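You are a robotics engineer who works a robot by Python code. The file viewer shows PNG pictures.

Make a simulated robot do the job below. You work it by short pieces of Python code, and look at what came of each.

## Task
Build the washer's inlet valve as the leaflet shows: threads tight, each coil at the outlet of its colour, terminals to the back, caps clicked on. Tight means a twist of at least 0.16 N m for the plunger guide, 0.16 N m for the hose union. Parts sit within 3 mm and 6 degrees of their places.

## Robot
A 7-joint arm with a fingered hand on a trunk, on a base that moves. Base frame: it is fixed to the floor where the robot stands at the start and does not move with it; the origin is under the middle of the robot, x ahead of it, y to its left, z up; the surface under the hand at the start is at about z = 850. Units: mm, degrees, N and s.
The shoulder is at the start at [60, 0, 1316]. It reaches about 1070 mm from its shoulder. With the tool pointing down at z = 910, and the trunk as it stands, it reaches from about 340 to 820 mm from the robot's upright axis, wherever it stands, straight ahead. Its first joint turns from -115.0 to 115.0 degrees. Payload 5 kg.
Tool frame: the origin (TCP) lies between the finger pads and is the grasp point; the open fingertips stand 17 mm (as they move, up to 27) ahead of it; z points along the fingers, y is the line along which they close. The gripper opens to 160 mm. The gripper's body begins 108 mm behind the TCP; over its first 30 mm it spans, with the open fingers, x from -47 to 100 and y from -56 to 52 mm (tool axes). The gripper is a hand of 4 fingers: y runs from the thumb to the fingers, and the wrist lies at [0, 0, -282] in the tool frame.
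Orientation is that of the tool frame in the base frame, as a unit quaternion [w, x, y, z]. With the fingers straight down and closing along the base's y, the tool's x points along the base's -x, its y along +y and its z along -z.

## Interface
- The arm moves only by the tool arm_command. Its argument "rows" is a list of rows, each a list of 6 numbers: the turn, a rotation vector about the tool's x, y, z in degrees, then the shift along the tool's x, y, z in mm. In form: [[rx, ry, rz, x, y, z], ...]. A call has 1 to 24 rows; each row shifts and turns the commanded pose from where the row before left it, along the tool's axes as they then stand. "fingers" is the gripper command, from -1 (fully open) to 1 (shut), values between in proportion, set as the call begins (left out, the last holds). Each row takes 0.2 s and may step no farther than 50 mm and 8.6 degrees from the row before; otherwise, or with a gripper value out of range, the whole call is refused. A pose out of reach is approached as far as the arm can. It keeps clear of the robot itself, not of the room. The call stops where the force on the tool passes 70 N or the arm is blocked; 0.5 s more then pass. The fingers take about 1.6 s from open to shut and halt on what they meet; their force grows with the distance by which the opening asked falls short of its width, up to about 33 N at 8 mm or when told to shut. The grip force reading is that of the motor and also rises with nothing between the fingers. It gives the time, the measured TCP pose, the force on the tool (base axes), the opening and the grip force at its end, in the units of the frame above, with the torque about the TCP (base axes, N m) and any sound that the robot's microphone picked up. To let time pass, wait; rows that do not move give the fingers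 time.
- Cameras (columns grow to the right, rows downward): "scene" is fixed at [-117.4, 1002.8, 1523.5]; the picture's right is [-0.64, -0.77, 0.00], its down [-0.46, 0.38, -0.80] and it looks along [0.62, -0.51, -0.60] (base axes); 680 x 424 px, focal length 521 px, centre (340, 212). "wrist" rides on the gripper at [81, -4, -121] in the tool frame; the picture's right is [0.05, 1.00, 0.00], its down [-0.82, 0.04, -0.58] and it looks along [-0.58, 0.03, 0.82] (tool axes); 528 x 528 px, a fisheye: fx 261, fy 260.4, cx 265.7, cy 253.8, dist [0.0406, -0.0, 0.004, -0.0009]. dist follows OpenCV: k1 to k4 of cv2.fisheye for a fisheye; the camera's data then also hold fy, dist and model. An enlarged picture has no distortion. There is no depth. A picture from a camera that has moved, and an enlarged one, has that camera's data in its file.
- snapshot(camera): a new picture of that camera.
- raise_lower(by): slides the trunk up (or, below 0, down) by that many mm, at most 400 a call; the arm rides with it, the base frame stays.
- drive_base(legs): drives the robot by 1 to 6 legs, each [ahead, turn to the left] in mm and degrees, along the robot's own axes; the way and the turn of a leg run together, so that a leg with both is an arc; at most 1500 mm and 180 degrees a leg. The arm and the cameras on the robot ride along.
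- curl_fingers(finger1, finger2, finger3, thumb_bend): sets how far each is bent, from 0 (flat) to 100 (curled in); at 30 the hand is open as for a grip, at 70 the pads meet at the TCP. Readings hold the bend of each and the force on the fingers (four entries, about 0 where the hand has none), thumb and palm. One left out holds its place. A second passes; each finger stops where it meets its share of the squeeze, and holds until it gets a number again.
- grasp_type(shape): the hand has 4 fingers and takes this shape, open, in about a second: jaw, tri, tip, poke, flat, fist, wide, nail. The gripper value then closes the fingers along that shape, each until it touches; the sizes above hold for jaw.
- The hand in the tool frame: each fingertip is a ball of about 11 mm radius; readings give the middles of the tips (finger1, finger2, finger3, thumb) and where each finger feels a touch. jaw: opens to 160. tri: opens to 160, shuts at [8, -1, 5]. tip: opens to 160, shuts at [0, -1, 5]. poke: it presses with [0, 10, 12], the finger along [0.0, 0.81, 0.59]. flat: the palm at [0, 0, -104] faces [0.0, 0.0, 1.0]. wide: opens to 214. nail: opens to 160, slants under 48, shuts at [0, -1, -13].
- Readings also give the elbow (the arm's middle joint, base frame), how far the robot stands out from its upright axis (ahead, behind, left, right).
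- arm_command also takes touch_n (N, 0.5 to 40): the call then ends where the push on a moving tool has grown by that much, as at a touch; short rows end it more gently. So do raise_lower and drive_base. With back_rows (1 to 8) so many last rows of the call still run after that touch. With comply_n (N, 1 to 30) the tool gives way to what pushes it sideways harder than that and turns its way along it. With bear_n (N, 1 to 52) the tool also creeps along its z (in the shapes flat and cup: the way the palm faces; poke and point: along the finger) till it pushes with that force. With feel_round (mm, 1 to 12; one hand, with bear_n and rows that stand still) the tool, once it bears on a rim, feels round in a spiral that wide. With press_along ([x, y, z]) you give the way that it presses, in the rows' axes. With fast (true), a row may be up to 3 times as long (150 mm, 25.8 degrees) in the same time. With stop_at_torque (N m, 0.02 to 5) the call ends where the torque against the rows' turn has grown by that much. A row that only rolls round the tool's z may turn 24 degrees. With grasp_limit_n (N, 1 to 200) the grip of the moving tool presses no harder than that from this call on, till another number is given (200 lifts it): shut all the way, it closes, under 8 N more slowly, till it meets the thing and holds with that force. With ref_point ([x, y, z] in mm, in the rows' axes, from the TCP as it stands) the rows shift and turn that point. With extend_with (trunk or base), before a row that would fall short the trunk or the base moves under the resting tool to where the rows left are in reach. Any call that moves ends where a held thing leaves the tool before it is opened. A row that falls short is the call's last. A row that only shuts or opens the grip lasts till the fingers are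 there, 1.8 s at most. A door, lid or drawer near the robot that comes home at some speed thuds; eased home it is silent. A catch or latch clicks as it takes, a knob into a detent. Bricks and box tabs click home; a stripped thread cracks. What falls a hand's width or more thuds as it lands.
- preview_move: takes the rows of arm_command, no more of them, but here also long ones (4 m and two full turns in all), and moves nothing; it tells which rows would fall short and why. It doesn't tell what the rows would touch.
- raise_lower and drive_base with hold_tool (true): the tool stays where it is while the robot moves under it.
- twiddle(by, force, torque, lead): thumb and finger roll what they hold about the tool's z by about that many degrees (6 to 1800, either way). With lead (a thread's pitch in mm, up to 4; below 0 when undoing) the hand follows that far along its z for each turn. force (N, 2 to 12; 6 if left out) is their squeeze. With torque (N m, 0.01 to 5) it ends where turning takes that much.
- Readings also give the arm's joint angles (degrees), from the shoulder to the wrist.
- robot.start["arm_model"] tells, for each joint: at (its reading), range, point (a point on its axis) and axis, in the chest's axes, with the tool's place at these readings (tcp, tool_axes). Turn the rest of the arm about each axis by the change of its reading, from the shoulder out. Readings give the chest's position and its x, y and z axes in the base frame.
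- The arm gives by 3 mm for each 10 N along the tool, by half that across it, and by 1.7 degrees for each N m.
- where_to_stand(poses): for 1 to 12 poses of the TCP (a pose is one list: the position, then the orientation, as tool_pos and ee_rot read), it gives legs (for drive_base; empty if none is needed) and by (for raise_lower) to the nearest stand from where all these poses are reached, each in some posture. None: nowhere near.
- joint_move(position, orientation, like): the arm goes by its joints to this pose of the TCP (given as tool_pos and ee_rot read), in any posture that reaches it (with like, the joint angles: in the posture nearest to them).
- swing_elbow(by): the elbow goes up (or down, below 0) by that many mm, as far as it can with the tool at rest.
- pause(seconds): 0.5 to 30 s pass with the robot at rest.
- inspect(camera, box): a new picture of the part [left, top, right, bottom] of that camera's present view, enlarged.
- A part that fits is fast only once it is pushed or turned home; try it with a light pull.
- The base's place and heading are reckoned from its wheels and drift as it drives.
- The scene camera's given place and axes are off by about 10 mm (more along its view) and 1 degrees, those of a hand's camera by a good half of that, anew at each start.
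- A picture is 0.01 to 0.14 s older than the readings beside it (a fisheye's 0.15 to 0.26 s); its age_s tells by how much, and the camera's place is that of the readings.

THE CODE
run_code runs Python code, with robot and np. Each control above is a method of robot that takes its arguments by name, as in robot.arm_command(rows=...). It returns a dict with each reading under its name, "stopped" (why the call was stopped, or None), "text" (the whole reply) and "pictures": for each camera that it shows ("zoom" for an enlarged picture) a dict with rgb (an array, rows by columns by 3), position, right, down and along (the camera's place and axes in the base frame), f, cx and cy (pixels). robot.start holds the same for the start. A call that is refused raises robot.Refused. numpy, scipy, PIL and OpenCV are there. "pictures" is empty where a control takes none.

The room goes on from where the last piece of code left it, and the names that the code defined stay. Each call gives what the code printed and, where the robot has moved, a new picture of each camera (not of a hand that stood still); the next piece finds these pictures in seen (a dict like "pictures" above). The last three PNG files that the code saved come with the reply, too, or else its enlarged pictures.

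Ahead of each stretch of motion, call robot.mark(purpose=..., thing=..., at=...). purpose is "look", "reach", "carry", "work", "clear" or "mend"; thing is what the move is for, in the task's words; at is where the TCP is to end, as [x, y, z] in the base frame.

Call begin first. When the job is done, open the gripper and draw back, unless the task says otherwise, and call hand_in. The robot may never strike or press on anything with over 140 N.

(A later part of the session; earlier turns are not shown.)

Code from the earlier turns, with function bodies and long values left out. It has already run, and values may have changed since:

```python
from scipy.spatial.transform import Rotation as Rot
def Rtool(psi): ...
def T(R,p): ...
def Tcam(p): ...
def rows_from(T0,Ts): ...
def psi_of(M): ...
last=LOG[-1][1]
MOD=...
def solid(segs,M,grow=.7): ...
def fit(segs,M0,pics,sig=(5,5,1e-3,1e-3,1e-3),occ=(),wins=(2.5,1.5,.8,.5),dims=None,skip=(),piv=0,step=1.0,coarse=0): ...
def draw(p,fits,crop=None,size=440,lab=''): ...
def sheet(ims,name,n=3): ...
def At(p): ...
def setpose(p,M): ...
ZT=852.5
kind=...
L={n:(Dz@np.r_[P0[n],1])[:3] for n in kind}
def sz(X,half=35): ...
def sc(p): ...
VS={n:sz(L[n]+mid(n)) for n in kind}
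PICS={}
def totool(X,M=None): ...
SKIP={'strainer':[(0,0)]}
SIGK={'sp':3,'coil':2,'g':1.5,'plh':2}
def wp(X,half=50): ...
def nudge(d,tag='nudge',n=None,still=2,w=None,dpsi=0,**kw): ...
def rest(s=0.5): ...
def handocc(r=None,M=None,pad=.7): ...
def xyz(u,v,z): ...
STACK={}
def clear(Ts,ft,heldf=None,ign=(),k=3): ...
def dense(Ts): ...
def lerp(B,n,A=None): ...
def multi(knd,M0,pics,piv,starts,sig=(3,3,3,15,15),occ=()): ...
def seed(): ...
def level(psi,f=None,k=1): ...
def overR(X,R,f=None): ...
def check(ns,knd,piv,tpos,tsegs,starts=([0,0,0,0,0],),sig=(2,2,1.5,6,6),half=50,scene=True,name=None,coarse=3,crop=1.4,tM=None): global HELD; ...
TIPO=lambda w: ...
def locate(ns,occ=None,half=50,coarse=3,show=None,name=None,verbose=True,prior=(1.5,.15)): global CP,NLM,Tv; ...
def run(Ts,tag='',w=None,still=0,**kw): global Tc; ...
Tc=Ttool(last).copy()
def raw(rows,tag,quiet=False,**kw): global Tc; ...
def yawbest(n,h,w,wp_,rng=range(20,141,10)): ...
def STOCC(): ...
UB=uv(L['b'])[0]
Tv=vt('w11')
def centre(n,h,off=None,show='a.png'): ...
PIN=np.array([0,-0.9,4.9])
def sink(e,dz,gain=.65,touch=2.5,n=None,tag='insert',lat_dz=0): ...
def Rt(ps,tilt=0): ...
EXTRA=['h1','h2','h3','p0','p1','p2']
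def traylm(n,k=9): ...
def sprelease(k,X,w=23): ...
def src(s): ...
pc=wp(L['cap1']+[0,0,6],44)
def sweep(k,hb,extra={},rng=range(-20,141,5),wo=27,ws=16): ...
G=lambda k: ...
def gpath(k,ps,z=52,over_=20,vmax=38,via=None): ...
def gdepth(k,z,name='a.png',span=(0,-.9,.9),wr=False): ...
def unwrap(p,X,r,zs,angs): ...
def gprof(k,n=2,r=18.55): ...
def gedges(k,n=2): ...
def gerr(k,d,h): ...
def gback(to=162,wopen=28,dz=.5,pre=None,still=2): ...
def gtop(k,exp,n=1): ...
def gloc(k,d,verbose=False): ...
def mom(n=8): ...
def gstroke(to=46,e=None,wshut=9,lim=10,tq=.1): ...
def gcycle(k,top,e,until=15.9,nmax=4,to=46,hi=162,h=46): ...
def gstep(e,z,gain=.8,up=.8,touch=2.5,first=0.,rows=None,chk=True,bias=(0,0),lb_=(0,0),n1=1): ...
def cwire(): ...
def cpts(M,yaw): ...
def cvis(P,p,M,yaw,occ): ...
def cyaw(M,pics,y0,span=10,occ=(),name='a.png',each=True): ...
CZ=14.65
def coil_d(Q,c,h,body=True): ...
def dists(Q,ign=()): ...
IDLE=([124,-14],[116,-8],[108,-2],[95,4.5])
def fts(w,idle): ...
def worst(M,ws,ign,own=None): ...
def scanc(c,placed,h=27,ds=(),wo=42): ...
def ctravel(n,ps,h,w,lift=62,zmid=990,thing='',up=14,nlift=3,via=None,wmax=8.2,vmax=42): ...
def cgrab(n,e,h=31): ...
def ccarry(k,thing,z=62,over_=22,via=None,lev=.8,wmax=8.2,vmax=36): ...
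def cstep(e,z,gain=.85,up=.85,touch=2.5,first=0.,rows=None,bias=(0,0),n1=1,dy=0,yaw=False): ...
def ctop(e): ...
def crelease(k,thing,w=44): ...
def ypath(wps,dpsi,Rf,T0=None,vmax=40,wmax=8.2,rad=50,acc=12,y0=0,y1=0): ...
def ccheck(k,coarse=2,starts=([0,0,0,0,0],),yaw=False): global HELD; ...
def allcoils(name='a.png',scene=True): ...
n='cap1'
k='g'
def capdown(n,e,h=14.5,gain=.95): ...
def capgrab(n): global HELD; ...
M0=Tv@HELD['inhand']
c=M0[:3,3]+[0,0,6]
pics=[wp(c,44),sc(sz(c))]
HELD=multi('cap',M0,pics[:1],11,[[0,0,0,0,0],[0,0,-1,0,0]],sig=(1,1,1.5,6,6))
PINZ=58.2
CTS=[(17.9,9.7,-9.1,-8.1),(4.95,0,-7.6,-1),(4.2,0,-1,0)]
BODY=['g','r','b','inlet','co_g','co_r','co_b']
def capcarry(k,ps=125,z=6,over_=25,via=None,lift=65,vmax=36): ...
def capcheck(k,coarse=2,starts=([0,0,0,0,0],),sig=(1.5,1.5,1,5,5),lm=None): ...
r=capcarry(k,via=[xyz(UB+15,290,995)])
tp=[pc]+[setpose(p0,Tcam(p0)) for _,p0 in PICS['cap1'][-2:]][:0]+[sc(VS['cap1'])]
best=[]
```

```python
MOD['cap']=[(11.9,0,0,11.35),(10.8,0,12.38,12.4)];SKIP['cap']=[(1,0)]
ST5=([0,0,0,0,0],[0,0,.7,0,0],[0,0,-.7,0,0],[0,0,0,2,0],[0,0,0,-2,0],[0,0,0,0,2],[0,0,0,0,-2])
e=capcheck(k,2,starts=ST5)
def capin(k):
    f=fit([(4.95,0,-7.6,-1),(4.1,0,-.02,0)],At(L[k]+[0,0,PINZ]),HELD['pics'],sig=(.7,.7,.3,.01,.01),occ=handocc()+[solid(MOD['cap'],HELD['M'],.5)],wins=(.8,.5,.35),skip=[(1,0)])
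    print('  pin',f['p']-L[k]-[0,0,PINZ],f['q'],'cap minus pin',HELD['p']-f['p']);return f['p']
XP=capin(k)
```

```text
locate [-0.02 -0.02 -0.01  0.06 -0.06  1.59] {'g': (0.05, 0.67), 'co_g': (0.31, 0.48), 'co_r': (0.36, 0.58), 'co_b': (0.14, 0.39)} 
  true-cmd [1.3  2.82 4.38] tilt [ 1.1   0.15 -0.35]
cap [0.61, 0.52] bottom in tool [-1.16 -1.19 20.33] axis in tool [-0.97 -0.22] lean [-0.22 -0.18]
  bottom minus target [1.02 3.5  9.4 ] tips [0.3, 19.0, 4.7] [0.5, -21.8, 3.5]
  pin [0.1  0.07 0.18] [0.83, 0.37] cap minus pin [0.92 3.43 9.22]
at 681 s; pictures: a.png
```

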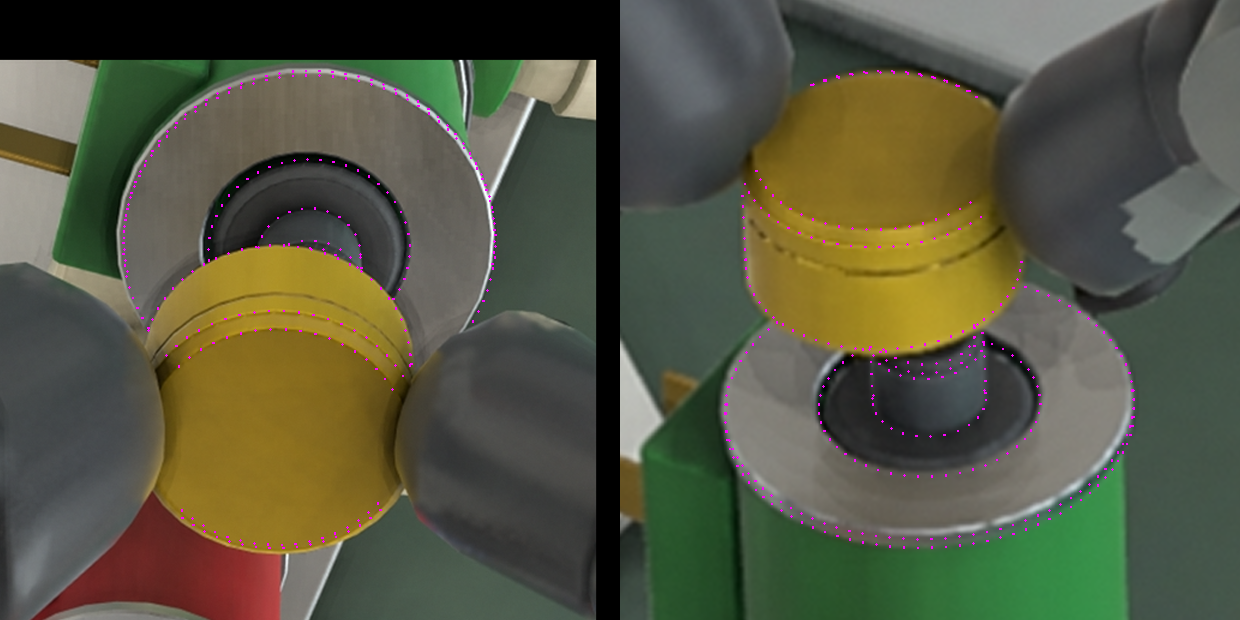

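```python
def capalign(k,e,z=1.8,gain=.9,up=0,XP=None):
    a=HELD['M'][:3,2];Rw=Rot.from_rotvec(np.cross(a,[0,0,1.])*up).as_matrix();B=HELD['p']
    goal=B-np.r_[gain*e[:2],0];Tn=T(Rw@Tv[:3,:3],goal+Rw@(Tv[:3,3]-B));A=Tc@np.linalg.inv(Tv)@Tn;Bm=A.copy();Bm[2,3]-=e[2]-z
    if e[2]-z>4: A[2,3]-=(e[2]-z)*.4;Ts=lerp(A,1)+lerp(Bm,2,A)
    else: Ts=lerp(Bm,1)
    run(Ts,'align',still=4);return capcheck(k,starts=ST5[:3])-(0 if XP is None else XP-L[k]-[0,0,PINZ])
e=capalign(k,HELD['p']-XP,XP=XP);print(e)
```

```text
align t=682.5 pos=[408.5, 606.4, 979.5] F=[0.3, -1.0, -1.1] M=[-0.03, -0.02, 0.02] w=23.0 ff=6.1 stop=None dev [1.08 3.73 2.33] [ 0.08  0.22 -0.28] ['mean force: [0.12, -0.04, -0.23]']
locate [-0.   -0.01 -0.03 -0.02 -0.15  0.77] {'g': (0.02, 0.69), 'co_g': (0.25, 0.53), 'co_r': (0.3, 0.58), 'co_b': (0.11, 0.42)} 
  true-cmd [0.88 2.42 3.53] tilt [ 1.04  0.09 -0.36]
cap [0.61, 0.48] bottom in tool [-1.14 -1.11 20.42] axis in tool [-1.03 -0.26] lean [-0.28 -0.05]
  bottom minus target [-0.25 -0.07  1.06] tips [0.3, 19.0, 4.7] [0.5, -21.8, 3.5]
[-0.35 -0.14  0.88]
at 683 s; pictures: scene, wrist, a.png
```

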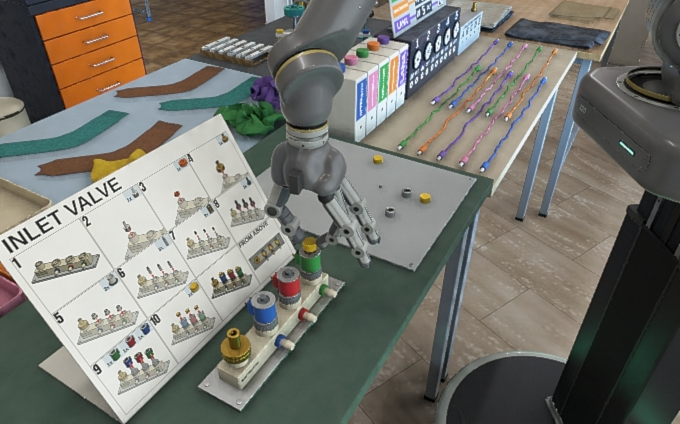

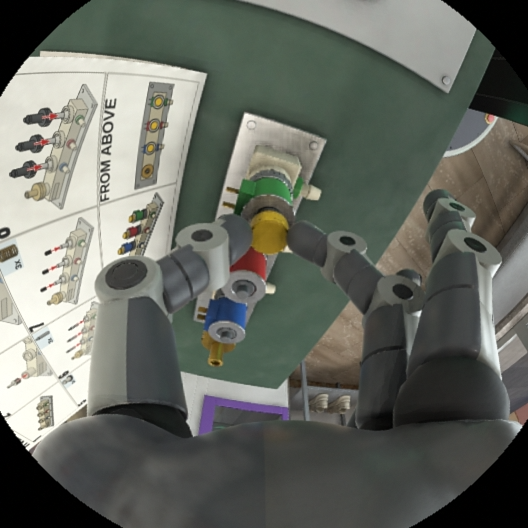

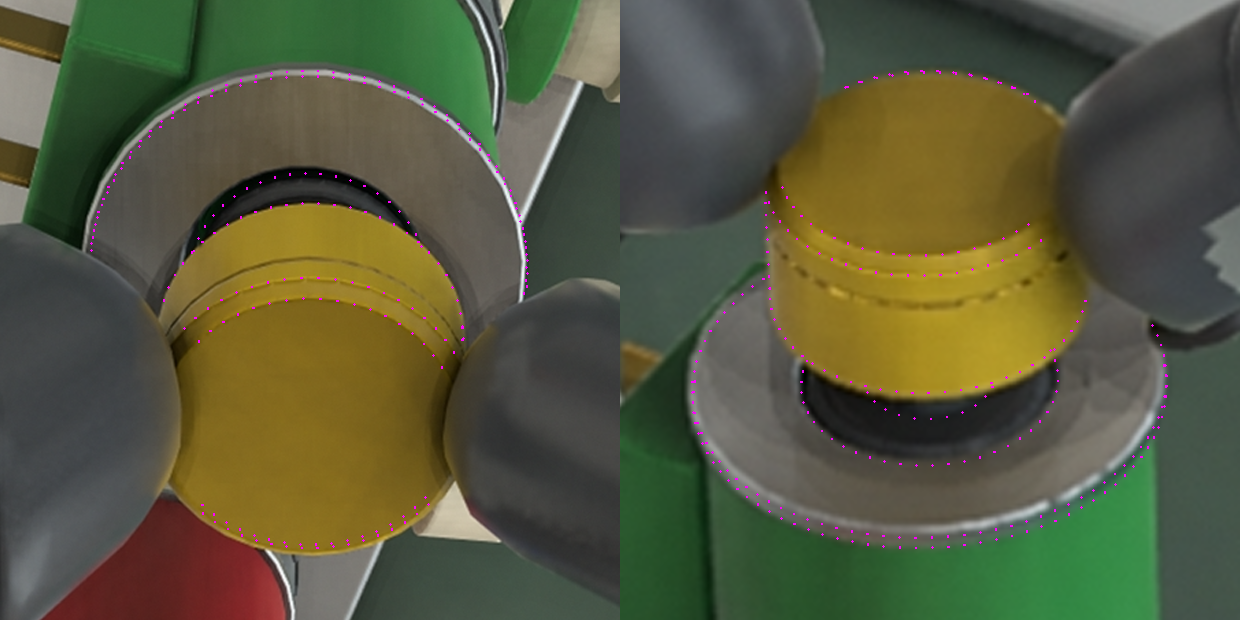

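```python
robot.mark(purpose='work',thing='cap on the green coil',at=(Tc[:3,3]-[0,0,8.5]).tolist())
r=sink(e,10,gain=.5,n=6,touch=2.5);print(r['text'].split('\n')[-3:]);rest(.6)
e=capcheck(k,starts=ST5[:3]);print(last['mean force'],last['touch'],last['finger forces'])
```

```text
insert t=684.4 pos=[409.8, 607.4, 970.9] F=[1.1, 0.1, 0.4] M=[0.0, 0.01, 0.02] w=23.0 ff=6.2 stop=stopped in row 6: the force on the tool changed by as much as was asked; the commanded pose now lies on the row's line, as far along as the tool got dev [2.2  4.66 2.33] [ 0.08  0.22 -0.28] ['heard: snap']
['chest axes: [[0.5601, 0.8284, -0.0001], [-0.8284, 0.5601, 0.0], [0.0001, 0.0001, 1.0]]', 'heard: snap', "stopped in row 6: the force on the tool changed by as much as was asked; the commanded pose now lies on the row's line, as far along as the tool got"]
rest t=685.0 pos=[409.8, 607.4, 970.9] F=[0.6, 1.5, 1.4] M=[0.01, 0.01, 0.03] w=23.0 ff=6.3 stop=None
locate [ 0.   -0.   -0.05  0.72 -0.12  0.82] {'g': (0.02, 0.71), 'co_g': (0.21, 0.51), 'co_r': (0.33, 0.48), 'co_b': (0.12, 0.36)} 
  true-cmd [1.15 2.17 4.34] tilt [ 1.14  0.13 -0.36]
cap [0.63, 0.51] bottom in tool [-1.11 -1.21 20.38] axis in tool [-1.71 -0.28] lean [-0.62  0.43]
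  bottom minus target [ 0.28 -0.19 -6.69] tips [0.3, 19.0, 4.7] [-0.7, -22.8, 2.4]
[0.74, 0.27, 0.37] [None, [-0.2, 11.3, 7.1], None, [-0.5, -12.7, 7.2]] [0.0, 3.6, 0.0, 0.0, 4.4, 0.1]
at 685 s; pictures: scene, wrist, a.png
```

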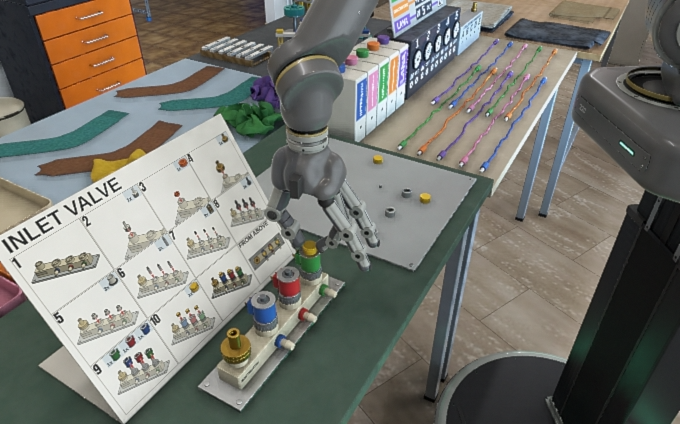

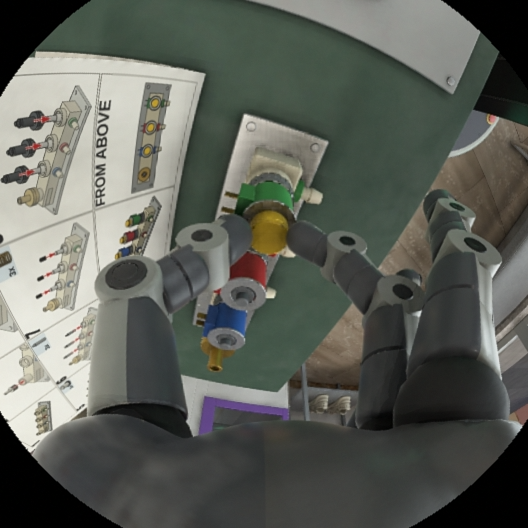

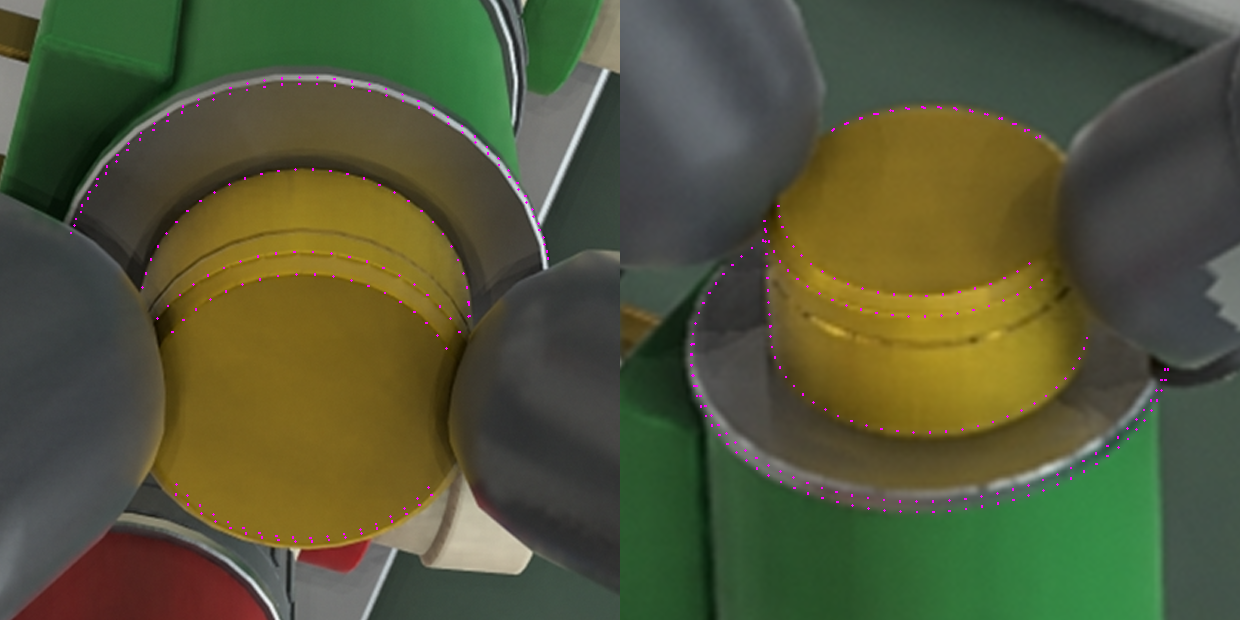

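```python
def capz(k):
    X=L[k]+[0,0,PINZ-7];q=sc(sz(X+[0,0,4]));best=[]
    for dz in(0,-.7,.7,1.5):
        f=fit(MOD['cap'],At(X+[0,0,dz]),[q],sig=(.1,.1,1,.01,.01),occ=handocc(),wins=(.7,.45,.3),skip=SKIP['cap']);best.append((f['q'][0],f))
    f=max(best,key=lambda b:b[0])[1];print('   cap bottom over pin top',round(f['p'][2]-L[k][2]-PINZ,2),f['q']);return f,q
capz(k)
r=run(lerp(T(Tc[:3,:3],Tc[:3,3]-[0,0,4]),4),'press',touch_n=5.5);print(r['finger forces'],r['touch']);capz(k)
z0=r['tool_pos'][2]
```

```text
cap bottom over pin top -6.88 [0.51]
press t=686.6 pos=[408.1, 605.8, 972.2] F=[1.0, 0.3, 2.4] M=[0.03, -0.04, -0.01] w=23.1 ff=5.8 stop=stopped in row 4: the force on the tool changed by as much as was asked; the commanded pose now lies on the row's line, as far along as the tool got dev [0.5  3.06 2.33] [ 0.08  0.22 -0.28] []
[0.0, 4.3, 0.0, 0.0, 5.5, 0.1] [None, [-0.6, 11.5, 5.6], None, [-0.9, -12.6, 5.8]]
   cap bottom over pin top -6.79 [0.47]
at 687 s; pictures: scene, wrist, 2267_zoom.png, 2269_zoom.png
```

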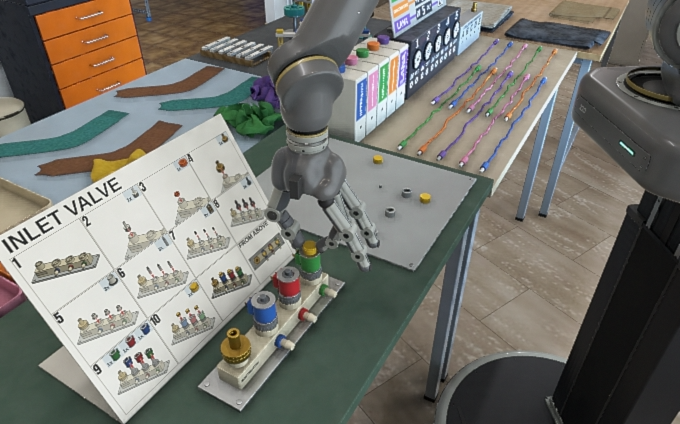

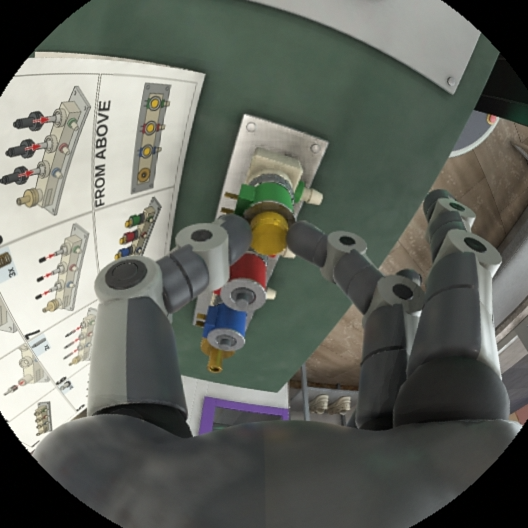

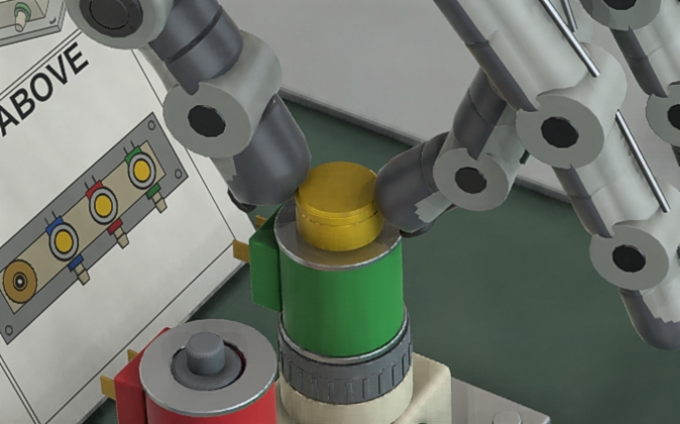

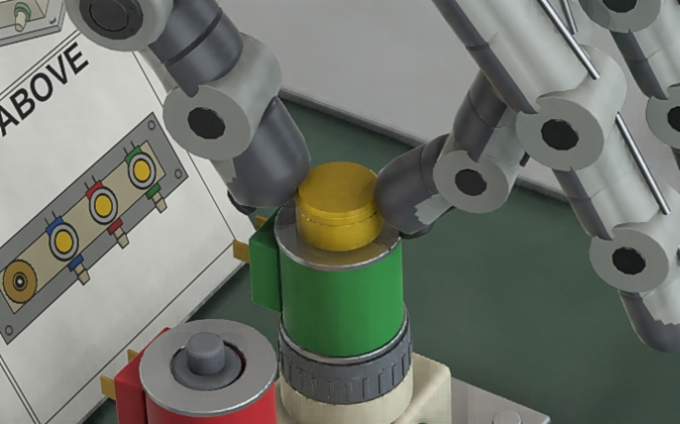

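```python
r=run(lerp(T(Tc[:3,:3],Tc[:3,3]+[0,0,2.6]),3),'pull',still=3);print(r['finger forces'],r['touch'],r['mean force']);f,q=capz(k);sheet([q['rgb']],'a.png')
```

```text
pull t=687.8 pos=[407.9, 606.4, 973.3] F=[0.5, 2.8, 0.3] M=[-0.01, 0.03, 0.0] w=23.0 ff=6.0 stop=None dev [0.3  3.66 0.83] [-0.07  0.18 -0.28] ['mean force: [0.33, 1.36, -1.16]']
[0.1, 2.8, 0.1, 0.0, 3.5, 0.0] [None, [-0.3, 11.2, 8.0], None, [-0.4, -12.8, 7.6]] [0.33, 1.36, -1.16]
   cap bottom over pin top -6.86 [0.5]
at 688 s; pictures: scene, wrist, a.png
```

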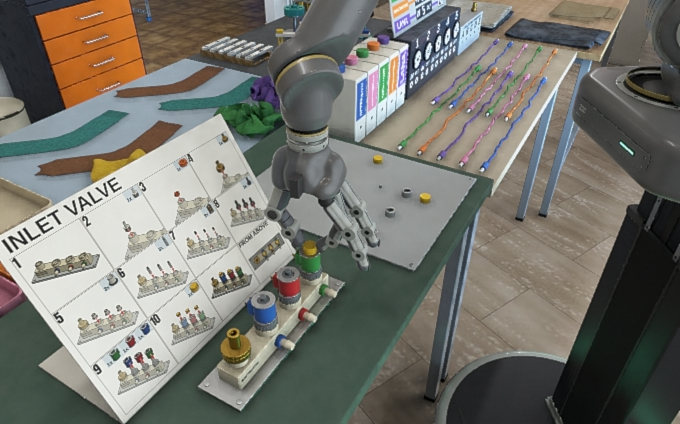

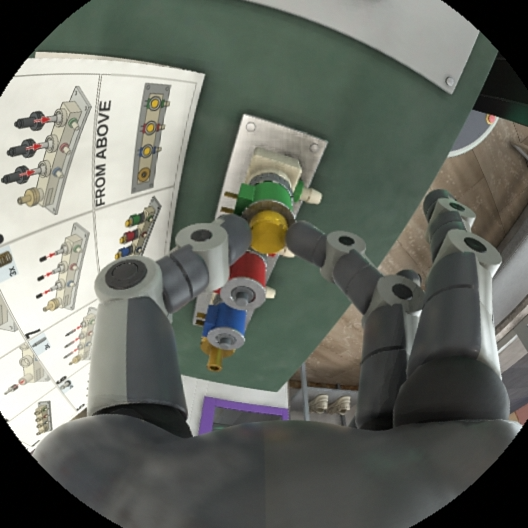

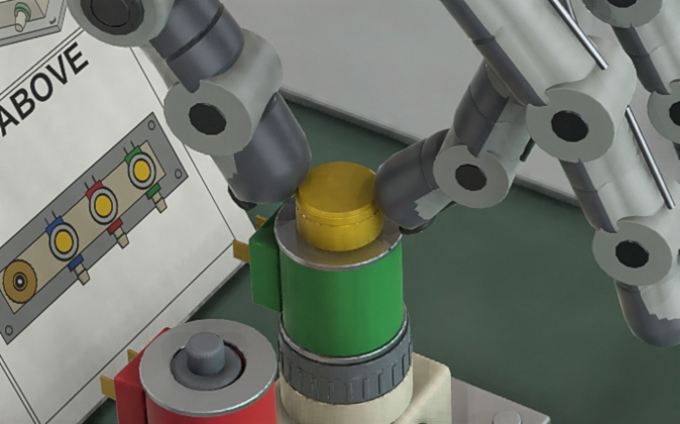

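```python
def caprelease(k,thing):
    robot.mark(purpose='clear',thing=thing,at=(Tc[:3,3]+[0,0,40]).tolist())
    run([],'open',w=36,still=1)
    STACK['cap_'+k]=(MOD['cap'],L[k]+[0,0,PINZ-6.85])
    locate(BODY,occ=handocc()+STOCC(),coarse=2,half=55,verbose=False);seed();capz(k)
def captravel(n,ps,thing,via=None):
    R_=Rt(ps);here=Tc[:3,3].copy();tgt=L[n]+[0,0,14.5+14]-R_@PIN
    Ts=ypath([here+[0,0,50]]+(via or [])+[tgt+[0,0,75],tgt],ps-psi_of(Tc),R_,y0=2,y1=2,acc=12,vmax=42)
    c=clear(dense(Ts)[3:],TIPO(38),None,('table',),5);pv=robot.preview_move(rows=rows_from(Tc,Ts[1::2]+[Ts[-1]]))['text'];print(len(Ts),c,pv[:60])
    assert c[0][0]>4 and pv.startswith('every')
    robot.mark(purpose='reach',thing=thing,at=(tgt-[0,0,14]).tolist())
    r=run(Ts,'travel',still=4)
    locate(traylm(n),coarse=5,prior=(2.5,.25));e=totool(L[n]+[0,0,14.5],Tv)-PIN;print(e);return e
caprelease(k,'cap on the green coil')
EXTRA+= [m for m in('h3',) if m not in EXTRA]
n='cap2';k='r'
e=captravel(n,70,'cap for the red coil')
```

```text
open t=689.3 pos=[407.8, 606.4, 973.8] F=[0.6, -0.4, -0.2] M=[0.0, -0.02, -0.01] w=35.3 ff=0.1 stop=None dev [0.2  3.66 1.33] [-0.07  0.18 -0.28] ['mean force: [0.13, 0.01, -0.19]']
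   cap bottom over pin top -6.8 [0.4]
15 [(13.2, 'cap2'), (20.4, 'cap_g'), (28.3, 'gd_g'), (29.8, 'c_g'), (29.8, 'co_g')] every row is in reach
fingertips at the last pose, as now be
travel t=693.3 pos=[472.1, 240.7, 887.6] F=[0.9, -0.4, 0.2] M=[-0.03, -0.02, 0.02] w=35.6 ff=0.0 stop=None dev [-0.76  0.22 -1.71] [-0.01  0.41 -0.46] ['mean force: [-0.31, -0.16, -0.19]']
locate [ 0.11 -0.11 -0.04  0.38 -0.2   0.01] {'cap2': (0.06, 0.74), 'h2': (0.16, 0.53), 'p1': (0.36, 0.38), 'h1': (0.16, 0.39), 'cap3': (0.07, 0.47), 'p0': (0.58, 0.44)} 
  true-cmd [-0.98 -0.5  -2.26] tilt [ 0.03 -0.05 -0.45]
[-0.81 -0.73 11.74]
at 693 s; pictures: scene, wrist, 2292_zoom.png, 2293_zoom.png, 2294_zoom.png
```

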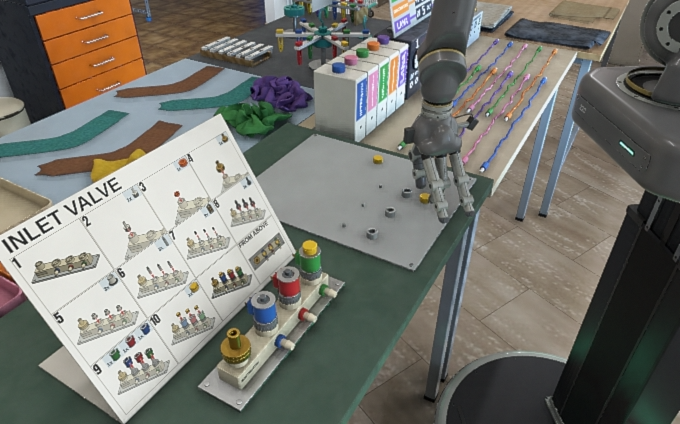

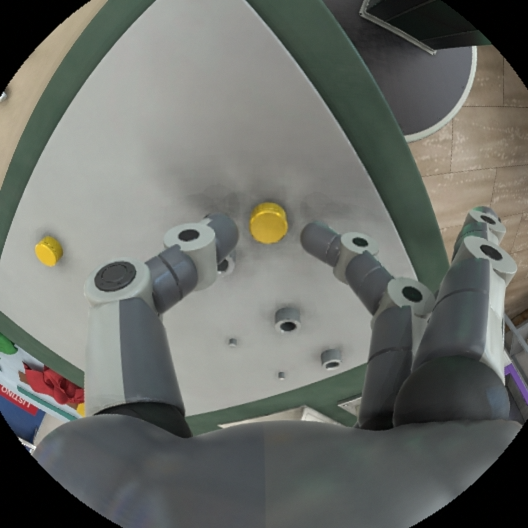

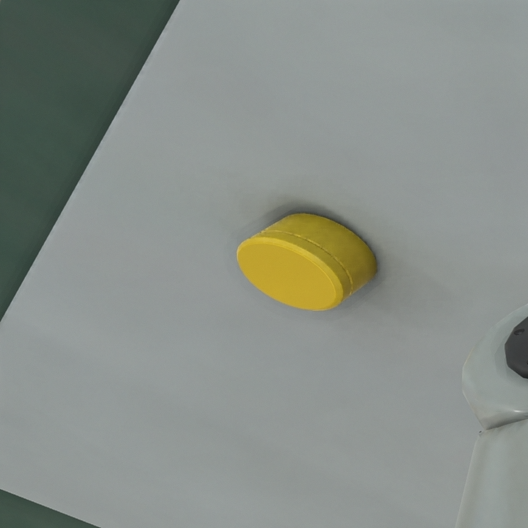

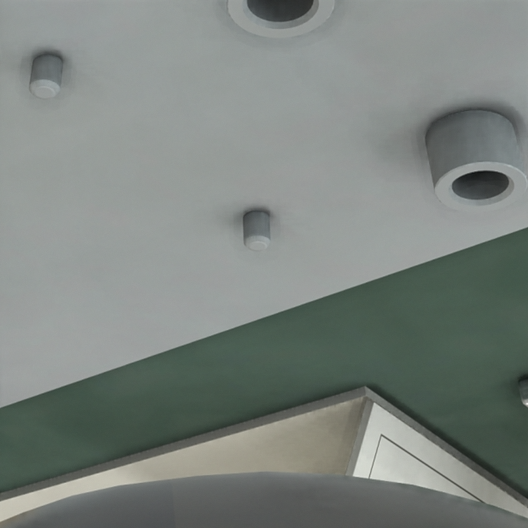

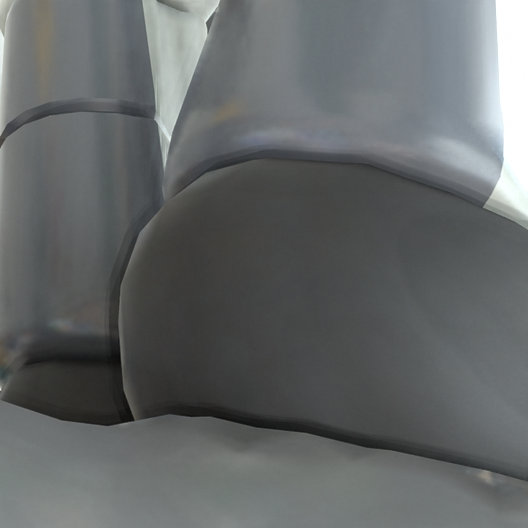

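```python
L['h3']=L['pl3'].copy();L['p2']=np.array([575.6,280.2,ZT])
for j in '123': STACK['hpl'+j]=(MOD['holder'],L['h'+j].copy())
fh=fit(MOD['holder'],At(L['h3']),[sc(sz(L['h3'])),wp(L['h3']+[0,0,8],44)],sig=(2,2,.01,.01,.01),occ=handocc(),coarse=2);print(fh['x'],fh['q'])
M=T(Tv[:3,:3],Tv[:3,3]+Tv[:3,:3]@e);print(clear([M],last['fingertips'],None,('table',n),3),clear([M],fts(22,IDLE[3]),None,('table',n),3))
yawbest('cap3',14.4,36,20,rng=range(90,131,10))
```

```text
[-0.    0.13  0.    0.    0.  ] [0.23, 0.5]
[(6.6, 'hpl3'), (64.8, 'peg2'), (70.7, 'hpl2')] [(8.3, 'hpl3'), (68.0, 'hpl2'), (68.9, 'peg2')]
cap3 90:19(hpl3) 100:32(hpl3) 110:50(hpl3) 120:66(hpl3) 130:59(boxes)
at 693 s; pictures: 2296_zoom.png, 2297_zoom.png
```

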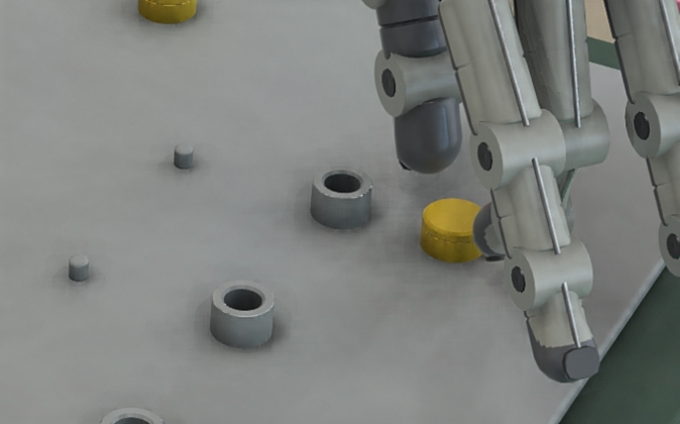

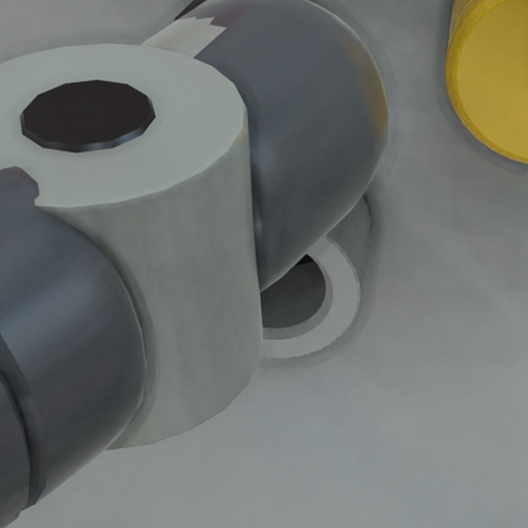

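```python
def captouch(n,e,gain=.95):
    d=Tv[:3,:3]@e;A=Tc.copy();A[:2,3]+=gain*d[:2];A[2,3]-=3;B=A.copy();B[2,3]=Tc[2,3]+d[2]+2;C=B.copy();C[2,3]-=4
    r=run(lerp(A,1+(np.hypot(*d[:2])>2.5))+lerp(B,2,A)+lerp(C,4,B),'touch',touch_n=1.3);rest(.6);print(last['mean force'],last.get('touch'))
    return centre(n,14.2)
e=captouch(n,e)
```

```text
touch t=695.2 pos=[470.2, 241.7, 875.1] F=[-0.4, -0.1, 0.8] M=[0.02, -0.03, -0.05] w=35.6 ff=0.1 stop=None dev [-3.59  0.74 -0.48] [-0.01  0.41 -0.46] []
rest t=695.8 pos=[470.3, 241.6, 875.0] F=[-1.3, -0.3, -0.5] M=[0.0, -0.02, -0.01] w=35.6 ff=0.0 stop=None
[0.11, -0.07, 0.54] None
  landmarks 6 map error [ 0.05 -0.35] [0.63] grasp point minus pinch [ 0.21 -2.27 -0.2 ] pinch [ 0.1 -1.2  5.4]
at 696 s; pictures: scene, wrist, a.png
```

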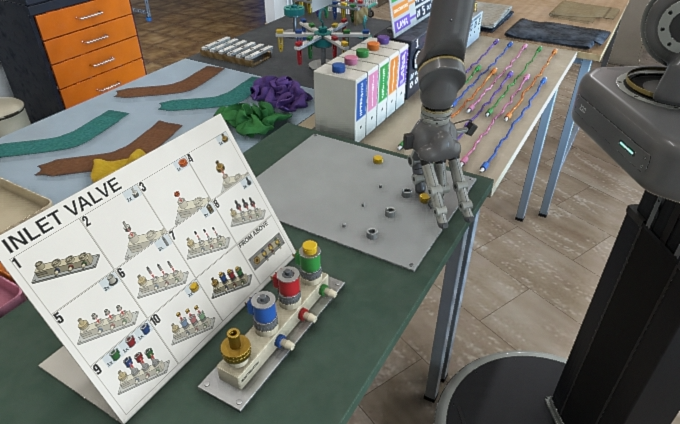

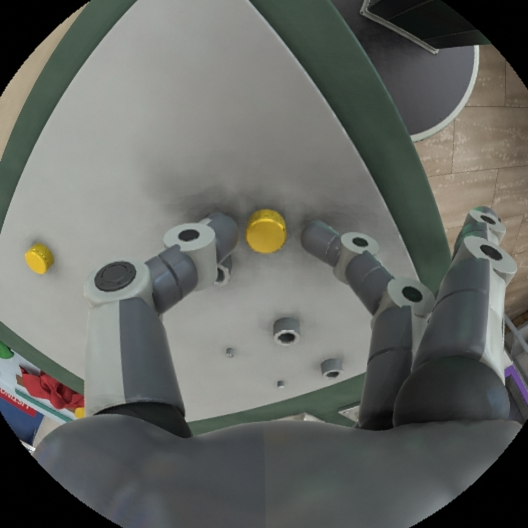

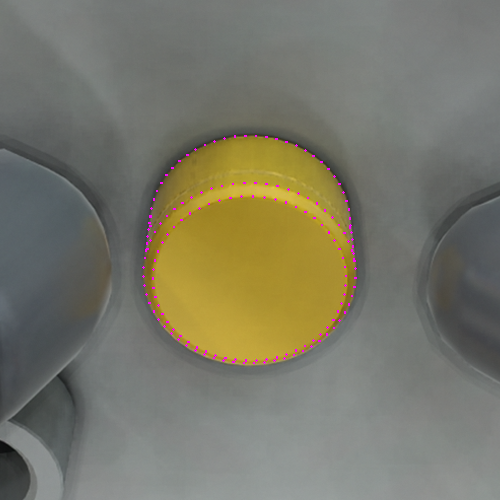

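```python
print(n,k,Tc[:3,3],psi_of(Tc))
robot.mark(purpose='reach',thing='cap for the red coil',at=(Tc[:3,3]+Tc[:3,:3]@np.array([0.2,-2.0,0])).tolist())
r=raw([[0,0,0,0.2,-2.0,0],[0]*6],'centre')
r=capgrab(n)
print(HELD['p']-L[n])
```

```text
cap2 r [473.79 240.96 875.58] 70.0
centre t=696.3 pos=[471.6, 241.1, 873.7] F=[-0.4, 0.4, 0.1] M=[-0.04, -0.01, 0.03] w=35.6 ff=0.1 stop=None psi 69.5 j7 -107.7 [0.0, 0.0, 0.0] []
close t=698.4 pos=[471.5, 241.2, 873.7] F=[-0.4, 0.0, 1.1] M=[-0.01, -0.01, -0.01] w=21.4 ff=6.3 stop=None dev [-4.1   1.11 -1.88] [-0.01  0.41 -0.46] ['mean force: [0.18, 0.07, 0.23]']
   [[30.2, 104.8, -1.0], [0.1, 18.9, 6.2], [-29.1, 99.9, 2.0], [0.3, -23.2, 3.8]] [0.0, 4.5, 0.0, 0.0, 4.3, 0.0] [None, [0.3, 10.6, 7.1], None, [1.5, -12.7, 7.2]]
cap [0.65] bottom in tool [-0.54 -1.98 18.59] axis in tool [ 0.9  -0.26] lean [-0.08 -0.97]
[ 0.92 -0.51  0.32]
at 698 s; pictures: scene, wrist, b.png
```

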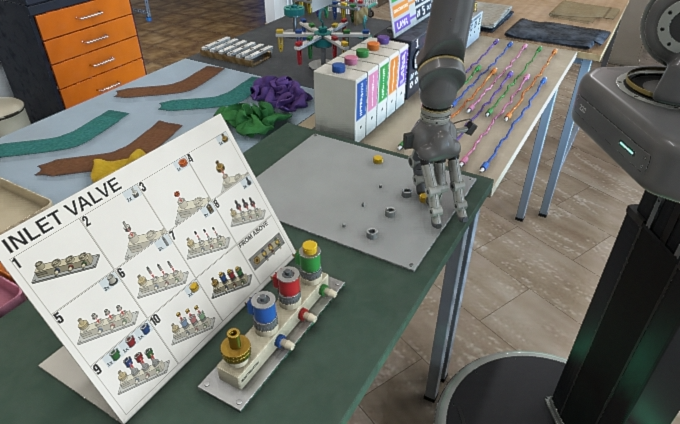

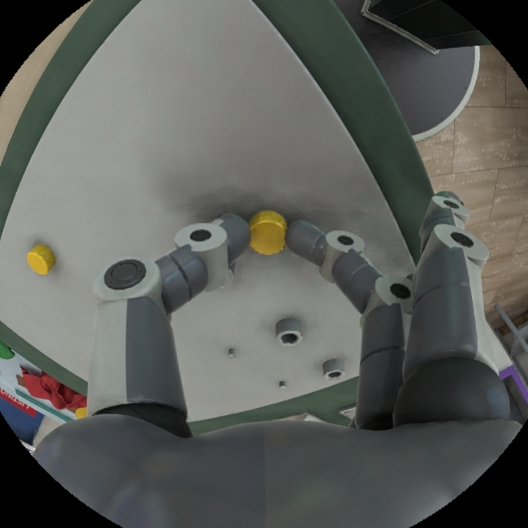

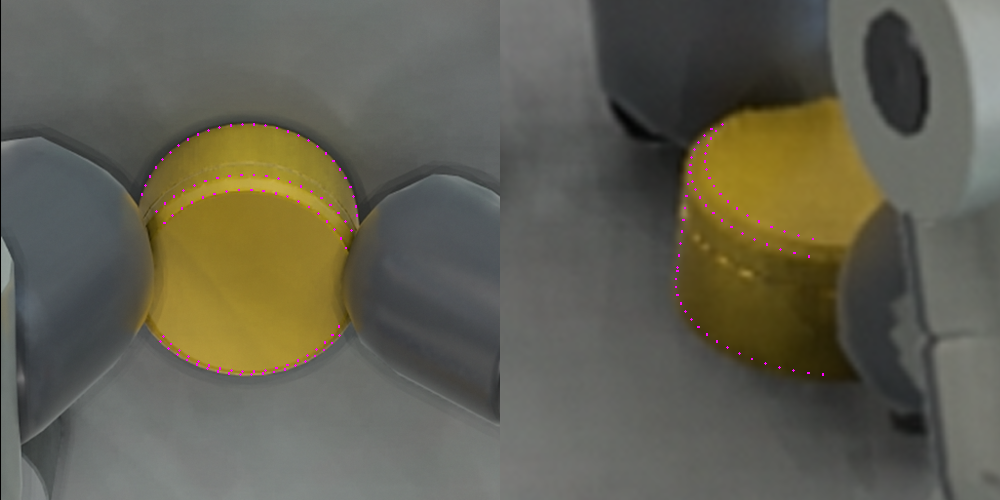

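```python
print({q:L[q] for q in BODY if q in L}, L['cap3'], UB)
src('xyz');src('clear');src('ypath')
print(list(STACK.keys()))
here=Tc[:3,3].copy();Rf=level(125,k=.5);tgt=overR(L[k]+[0,0,PINZ+6],Rf);print(here,tgt,xyz(UB+15,290,995))
```

```text
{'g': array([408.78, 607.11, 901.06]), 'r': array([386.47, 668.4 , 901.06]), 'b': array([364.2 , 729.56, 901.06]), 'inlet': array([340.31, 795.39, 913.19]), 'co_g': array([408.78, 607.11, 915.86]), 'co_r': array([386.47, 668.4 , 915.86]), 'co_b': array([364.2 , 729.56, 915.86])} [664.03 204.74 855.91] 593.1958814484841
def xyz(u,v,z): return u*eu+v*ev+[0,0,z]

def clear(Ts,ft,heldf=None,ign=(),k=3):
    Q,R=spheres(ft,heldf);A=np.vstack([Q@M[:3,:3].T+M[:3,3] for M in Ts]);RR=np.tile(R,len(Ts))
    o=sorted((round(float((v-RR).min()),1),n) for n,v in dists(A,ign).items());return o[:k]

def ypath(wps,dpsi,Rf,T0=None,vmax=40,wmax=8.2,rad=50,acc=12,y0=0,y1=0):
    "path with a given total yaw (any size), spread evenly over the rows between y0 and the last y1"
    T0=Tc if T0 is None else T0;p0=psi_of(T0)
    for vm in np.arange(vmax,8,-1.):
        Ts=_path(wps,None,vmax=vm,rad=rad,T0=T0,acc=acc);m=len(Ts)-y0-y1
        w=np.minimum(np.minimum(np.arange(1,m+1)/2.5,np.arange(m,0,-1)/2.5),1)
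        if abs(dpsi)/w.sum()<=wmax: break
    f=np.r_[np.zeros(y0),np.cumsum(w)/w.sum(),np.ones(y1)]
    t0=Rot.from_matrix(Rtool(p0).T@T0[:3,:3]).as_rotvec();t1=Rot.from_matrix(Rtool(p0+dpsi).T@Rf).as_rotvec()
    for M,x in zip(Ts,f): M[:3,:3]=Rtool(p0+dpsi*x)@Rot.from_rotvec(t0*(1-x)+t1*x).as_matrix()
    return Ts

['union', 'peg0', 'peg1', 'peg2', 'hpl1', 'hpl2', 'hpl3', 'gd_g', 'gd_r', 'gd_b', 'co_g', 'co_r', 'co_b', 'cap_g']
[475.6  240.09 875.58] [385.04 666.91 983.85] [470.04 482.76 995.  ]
at 698 s; pictures: none, as the robot has not moved
```

```python
robot.mark(purpose='carry',thing='cap for the red coil',at=overR(L[k]+[0,0,50.6],Rtool(125)).tolist())
seed()
r=capcarry(k,ps=125,z=6,over_=32,via=[xyz(UB+15,290,1008)],lift=65)
e=capcheck(k,5,starts=ST5);XP=capin(k);print(e)
```

```text
19 [(9.1, 'gd_r'), (13.5, 'hpl3'), (14.1, 'c_r'), (14.1, 'co_r'), (29.3, 'cap_g')] every row is in reach
fingertips at the 
carry t=703.2 pos=[388.2, 669.4, 979.7] F=[-0.2, 0.8, -0.2] M=[-0.02, 0.01, -0.03] w=21.4 ff=6.0 stop=None dev [ 3.16  2.49 -4.15] [-0.07  0.17 -0.28] ['mean force: [-0.21, 0.19, -0.14]']
locate [-0.09 -0.06 -0.14  0.29  0.35 -0.51] {'r': (0.13, 0.53), 'co_g': (0.39, 0.49), 'co_r': (0.32, 0.48), 'co_b': (0.11, 0.59)} 
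  true-cmd [ 1.83  1.07 -3.14] tilt [-0.18 -0.3  -0.42]
cap [0.64, 0.51] bottom in tool [-0.84 -1.83 19.76] axis in tool [-0.25 -0.95] lean [0.35 0.92]
  bottom minus target [1.53 1.26 1.69] tips [0.1, 18.9, 6.2] [0.4, -22.9, 3.0]
  pin [ 0.37 -0.12  0.08] [0.57] cap minus pin [1.16 1.38 1.62]
[1.53 1.26 1.69]
at 703 s; pictures: scene, wrist, a.png
```

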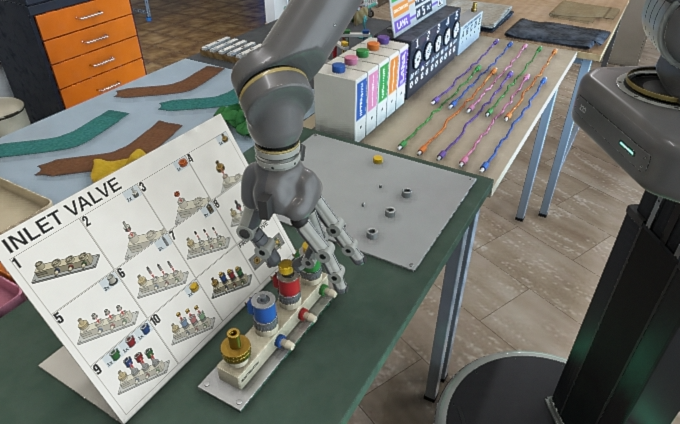

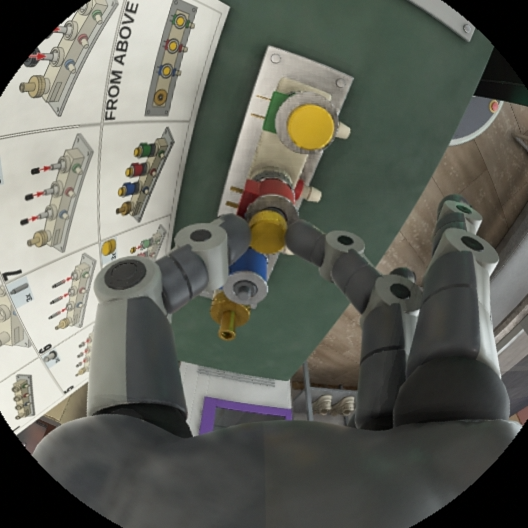

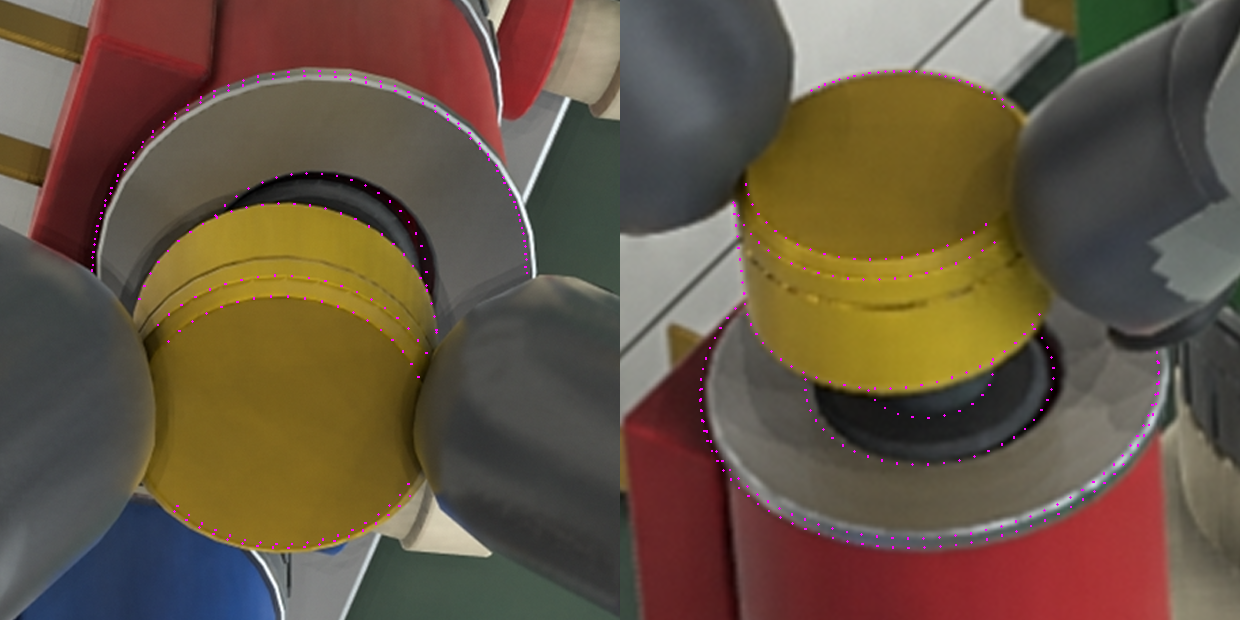

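```python
e=capalign(k,HELD['p']-XP,XP=XP);print(e)
```

```text
align t=704.3 pos=[387.2, 668.7, 980.7] F=[0.0, 0.6, 0.4] M=[0.02, -0.02, 0.02] w=21.4 ff=5.9 stop=None dev [ 3.2   3.04 -3.34] [-0.12  0.32 -0.28] ['mean force: [-0.14, 0.03, -0.15]']
locate [-0.07 -0.04 -0.12 -0.43  1.21 -0.27] {'r': (0.13, 0.55), 'co_g': (0.4, 0.49), 'co_r': (0.29, 0.49), 'co_b': (0.14, 0.63)} 
  true-cmd [ 2.34  1.46 -2.26] tilt [-0.18 -0.27 -0.38]
cap [0.67, 0.56] bottom in tool [-0.95 -1.83 19.99] axis in tool [-0.33 -1.07] lean [0.43 1.06]
  bottom minus target [0.93 0.48 2.52] tips [0.1, 18.9, 6.2] [0.4, -22.9, 3.0]
[0.56 0.61 2.45]
at 704 s; pictures: scene, wrist, a.png
```

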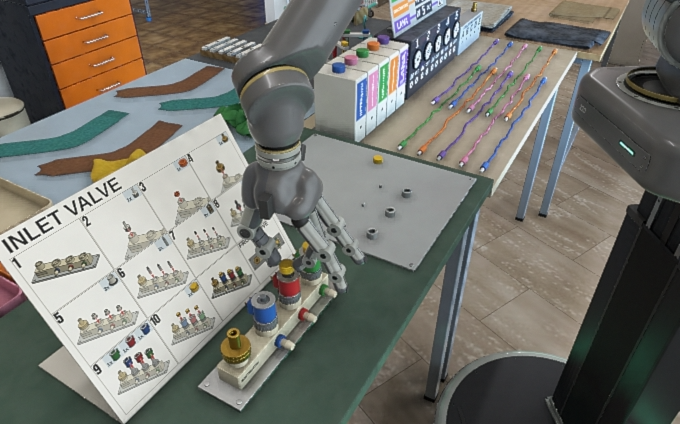

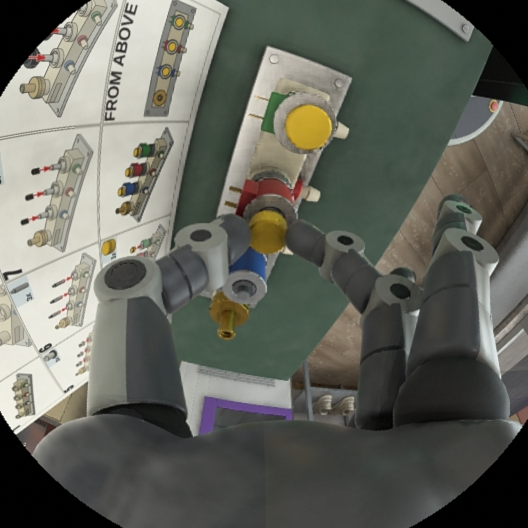

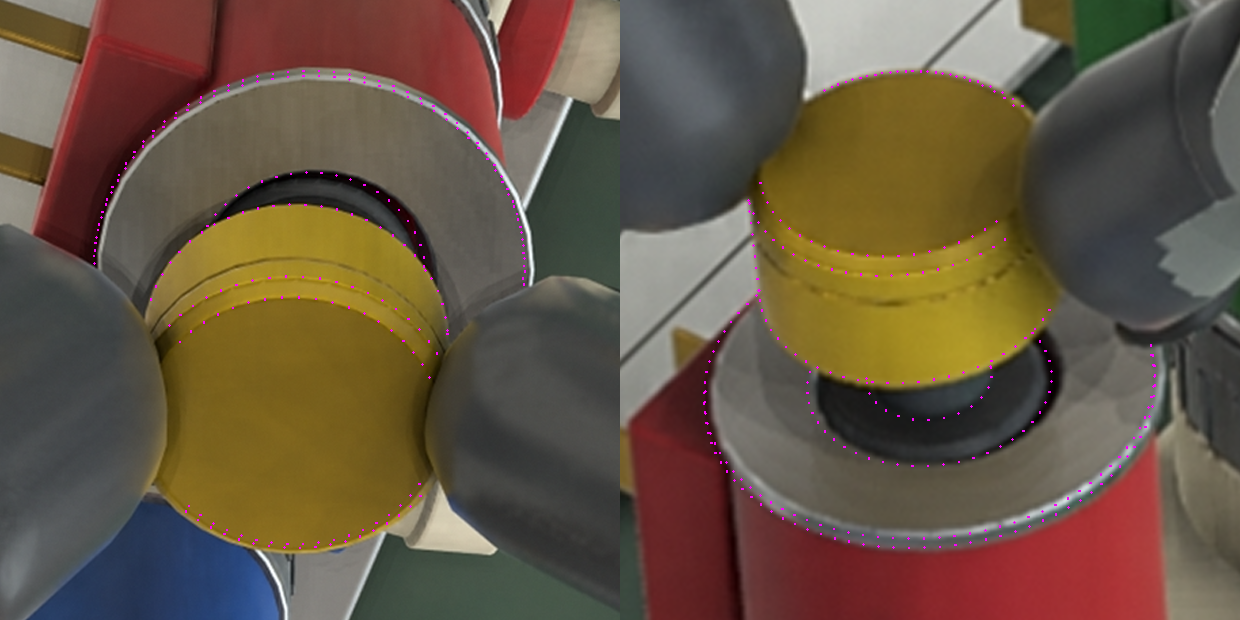

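```python
robot.mark(purpose='work',thing='cap for the red coil',at=(Tc[:3,3]-[0,0,10.5]).tolist())
r=sink(e,10.5,gain=.8,n=6,touch=2.5)
f,q=capz(k);sheet([draw(q,f,crop=1.3,size=600),draw(wp(L[k]+[0,0,PINZ],44),f,crop=1.3,size=600)],'a.png')
```

```text
insert t=706.0 pos=[387.1, 667.9, 972.7] F=[-0.2, -0.2, 0.0] M=[-0.02, 0.03, -0.03] w=21.4 ff=6.4 stop=None dev [ 3.54  2.72 -0.84] [-0.17  0.22 -0.28] []
   cap bottom over pin top -5.57 [0.28]
at 706 s; pictures: scene, wrist, a.png
```

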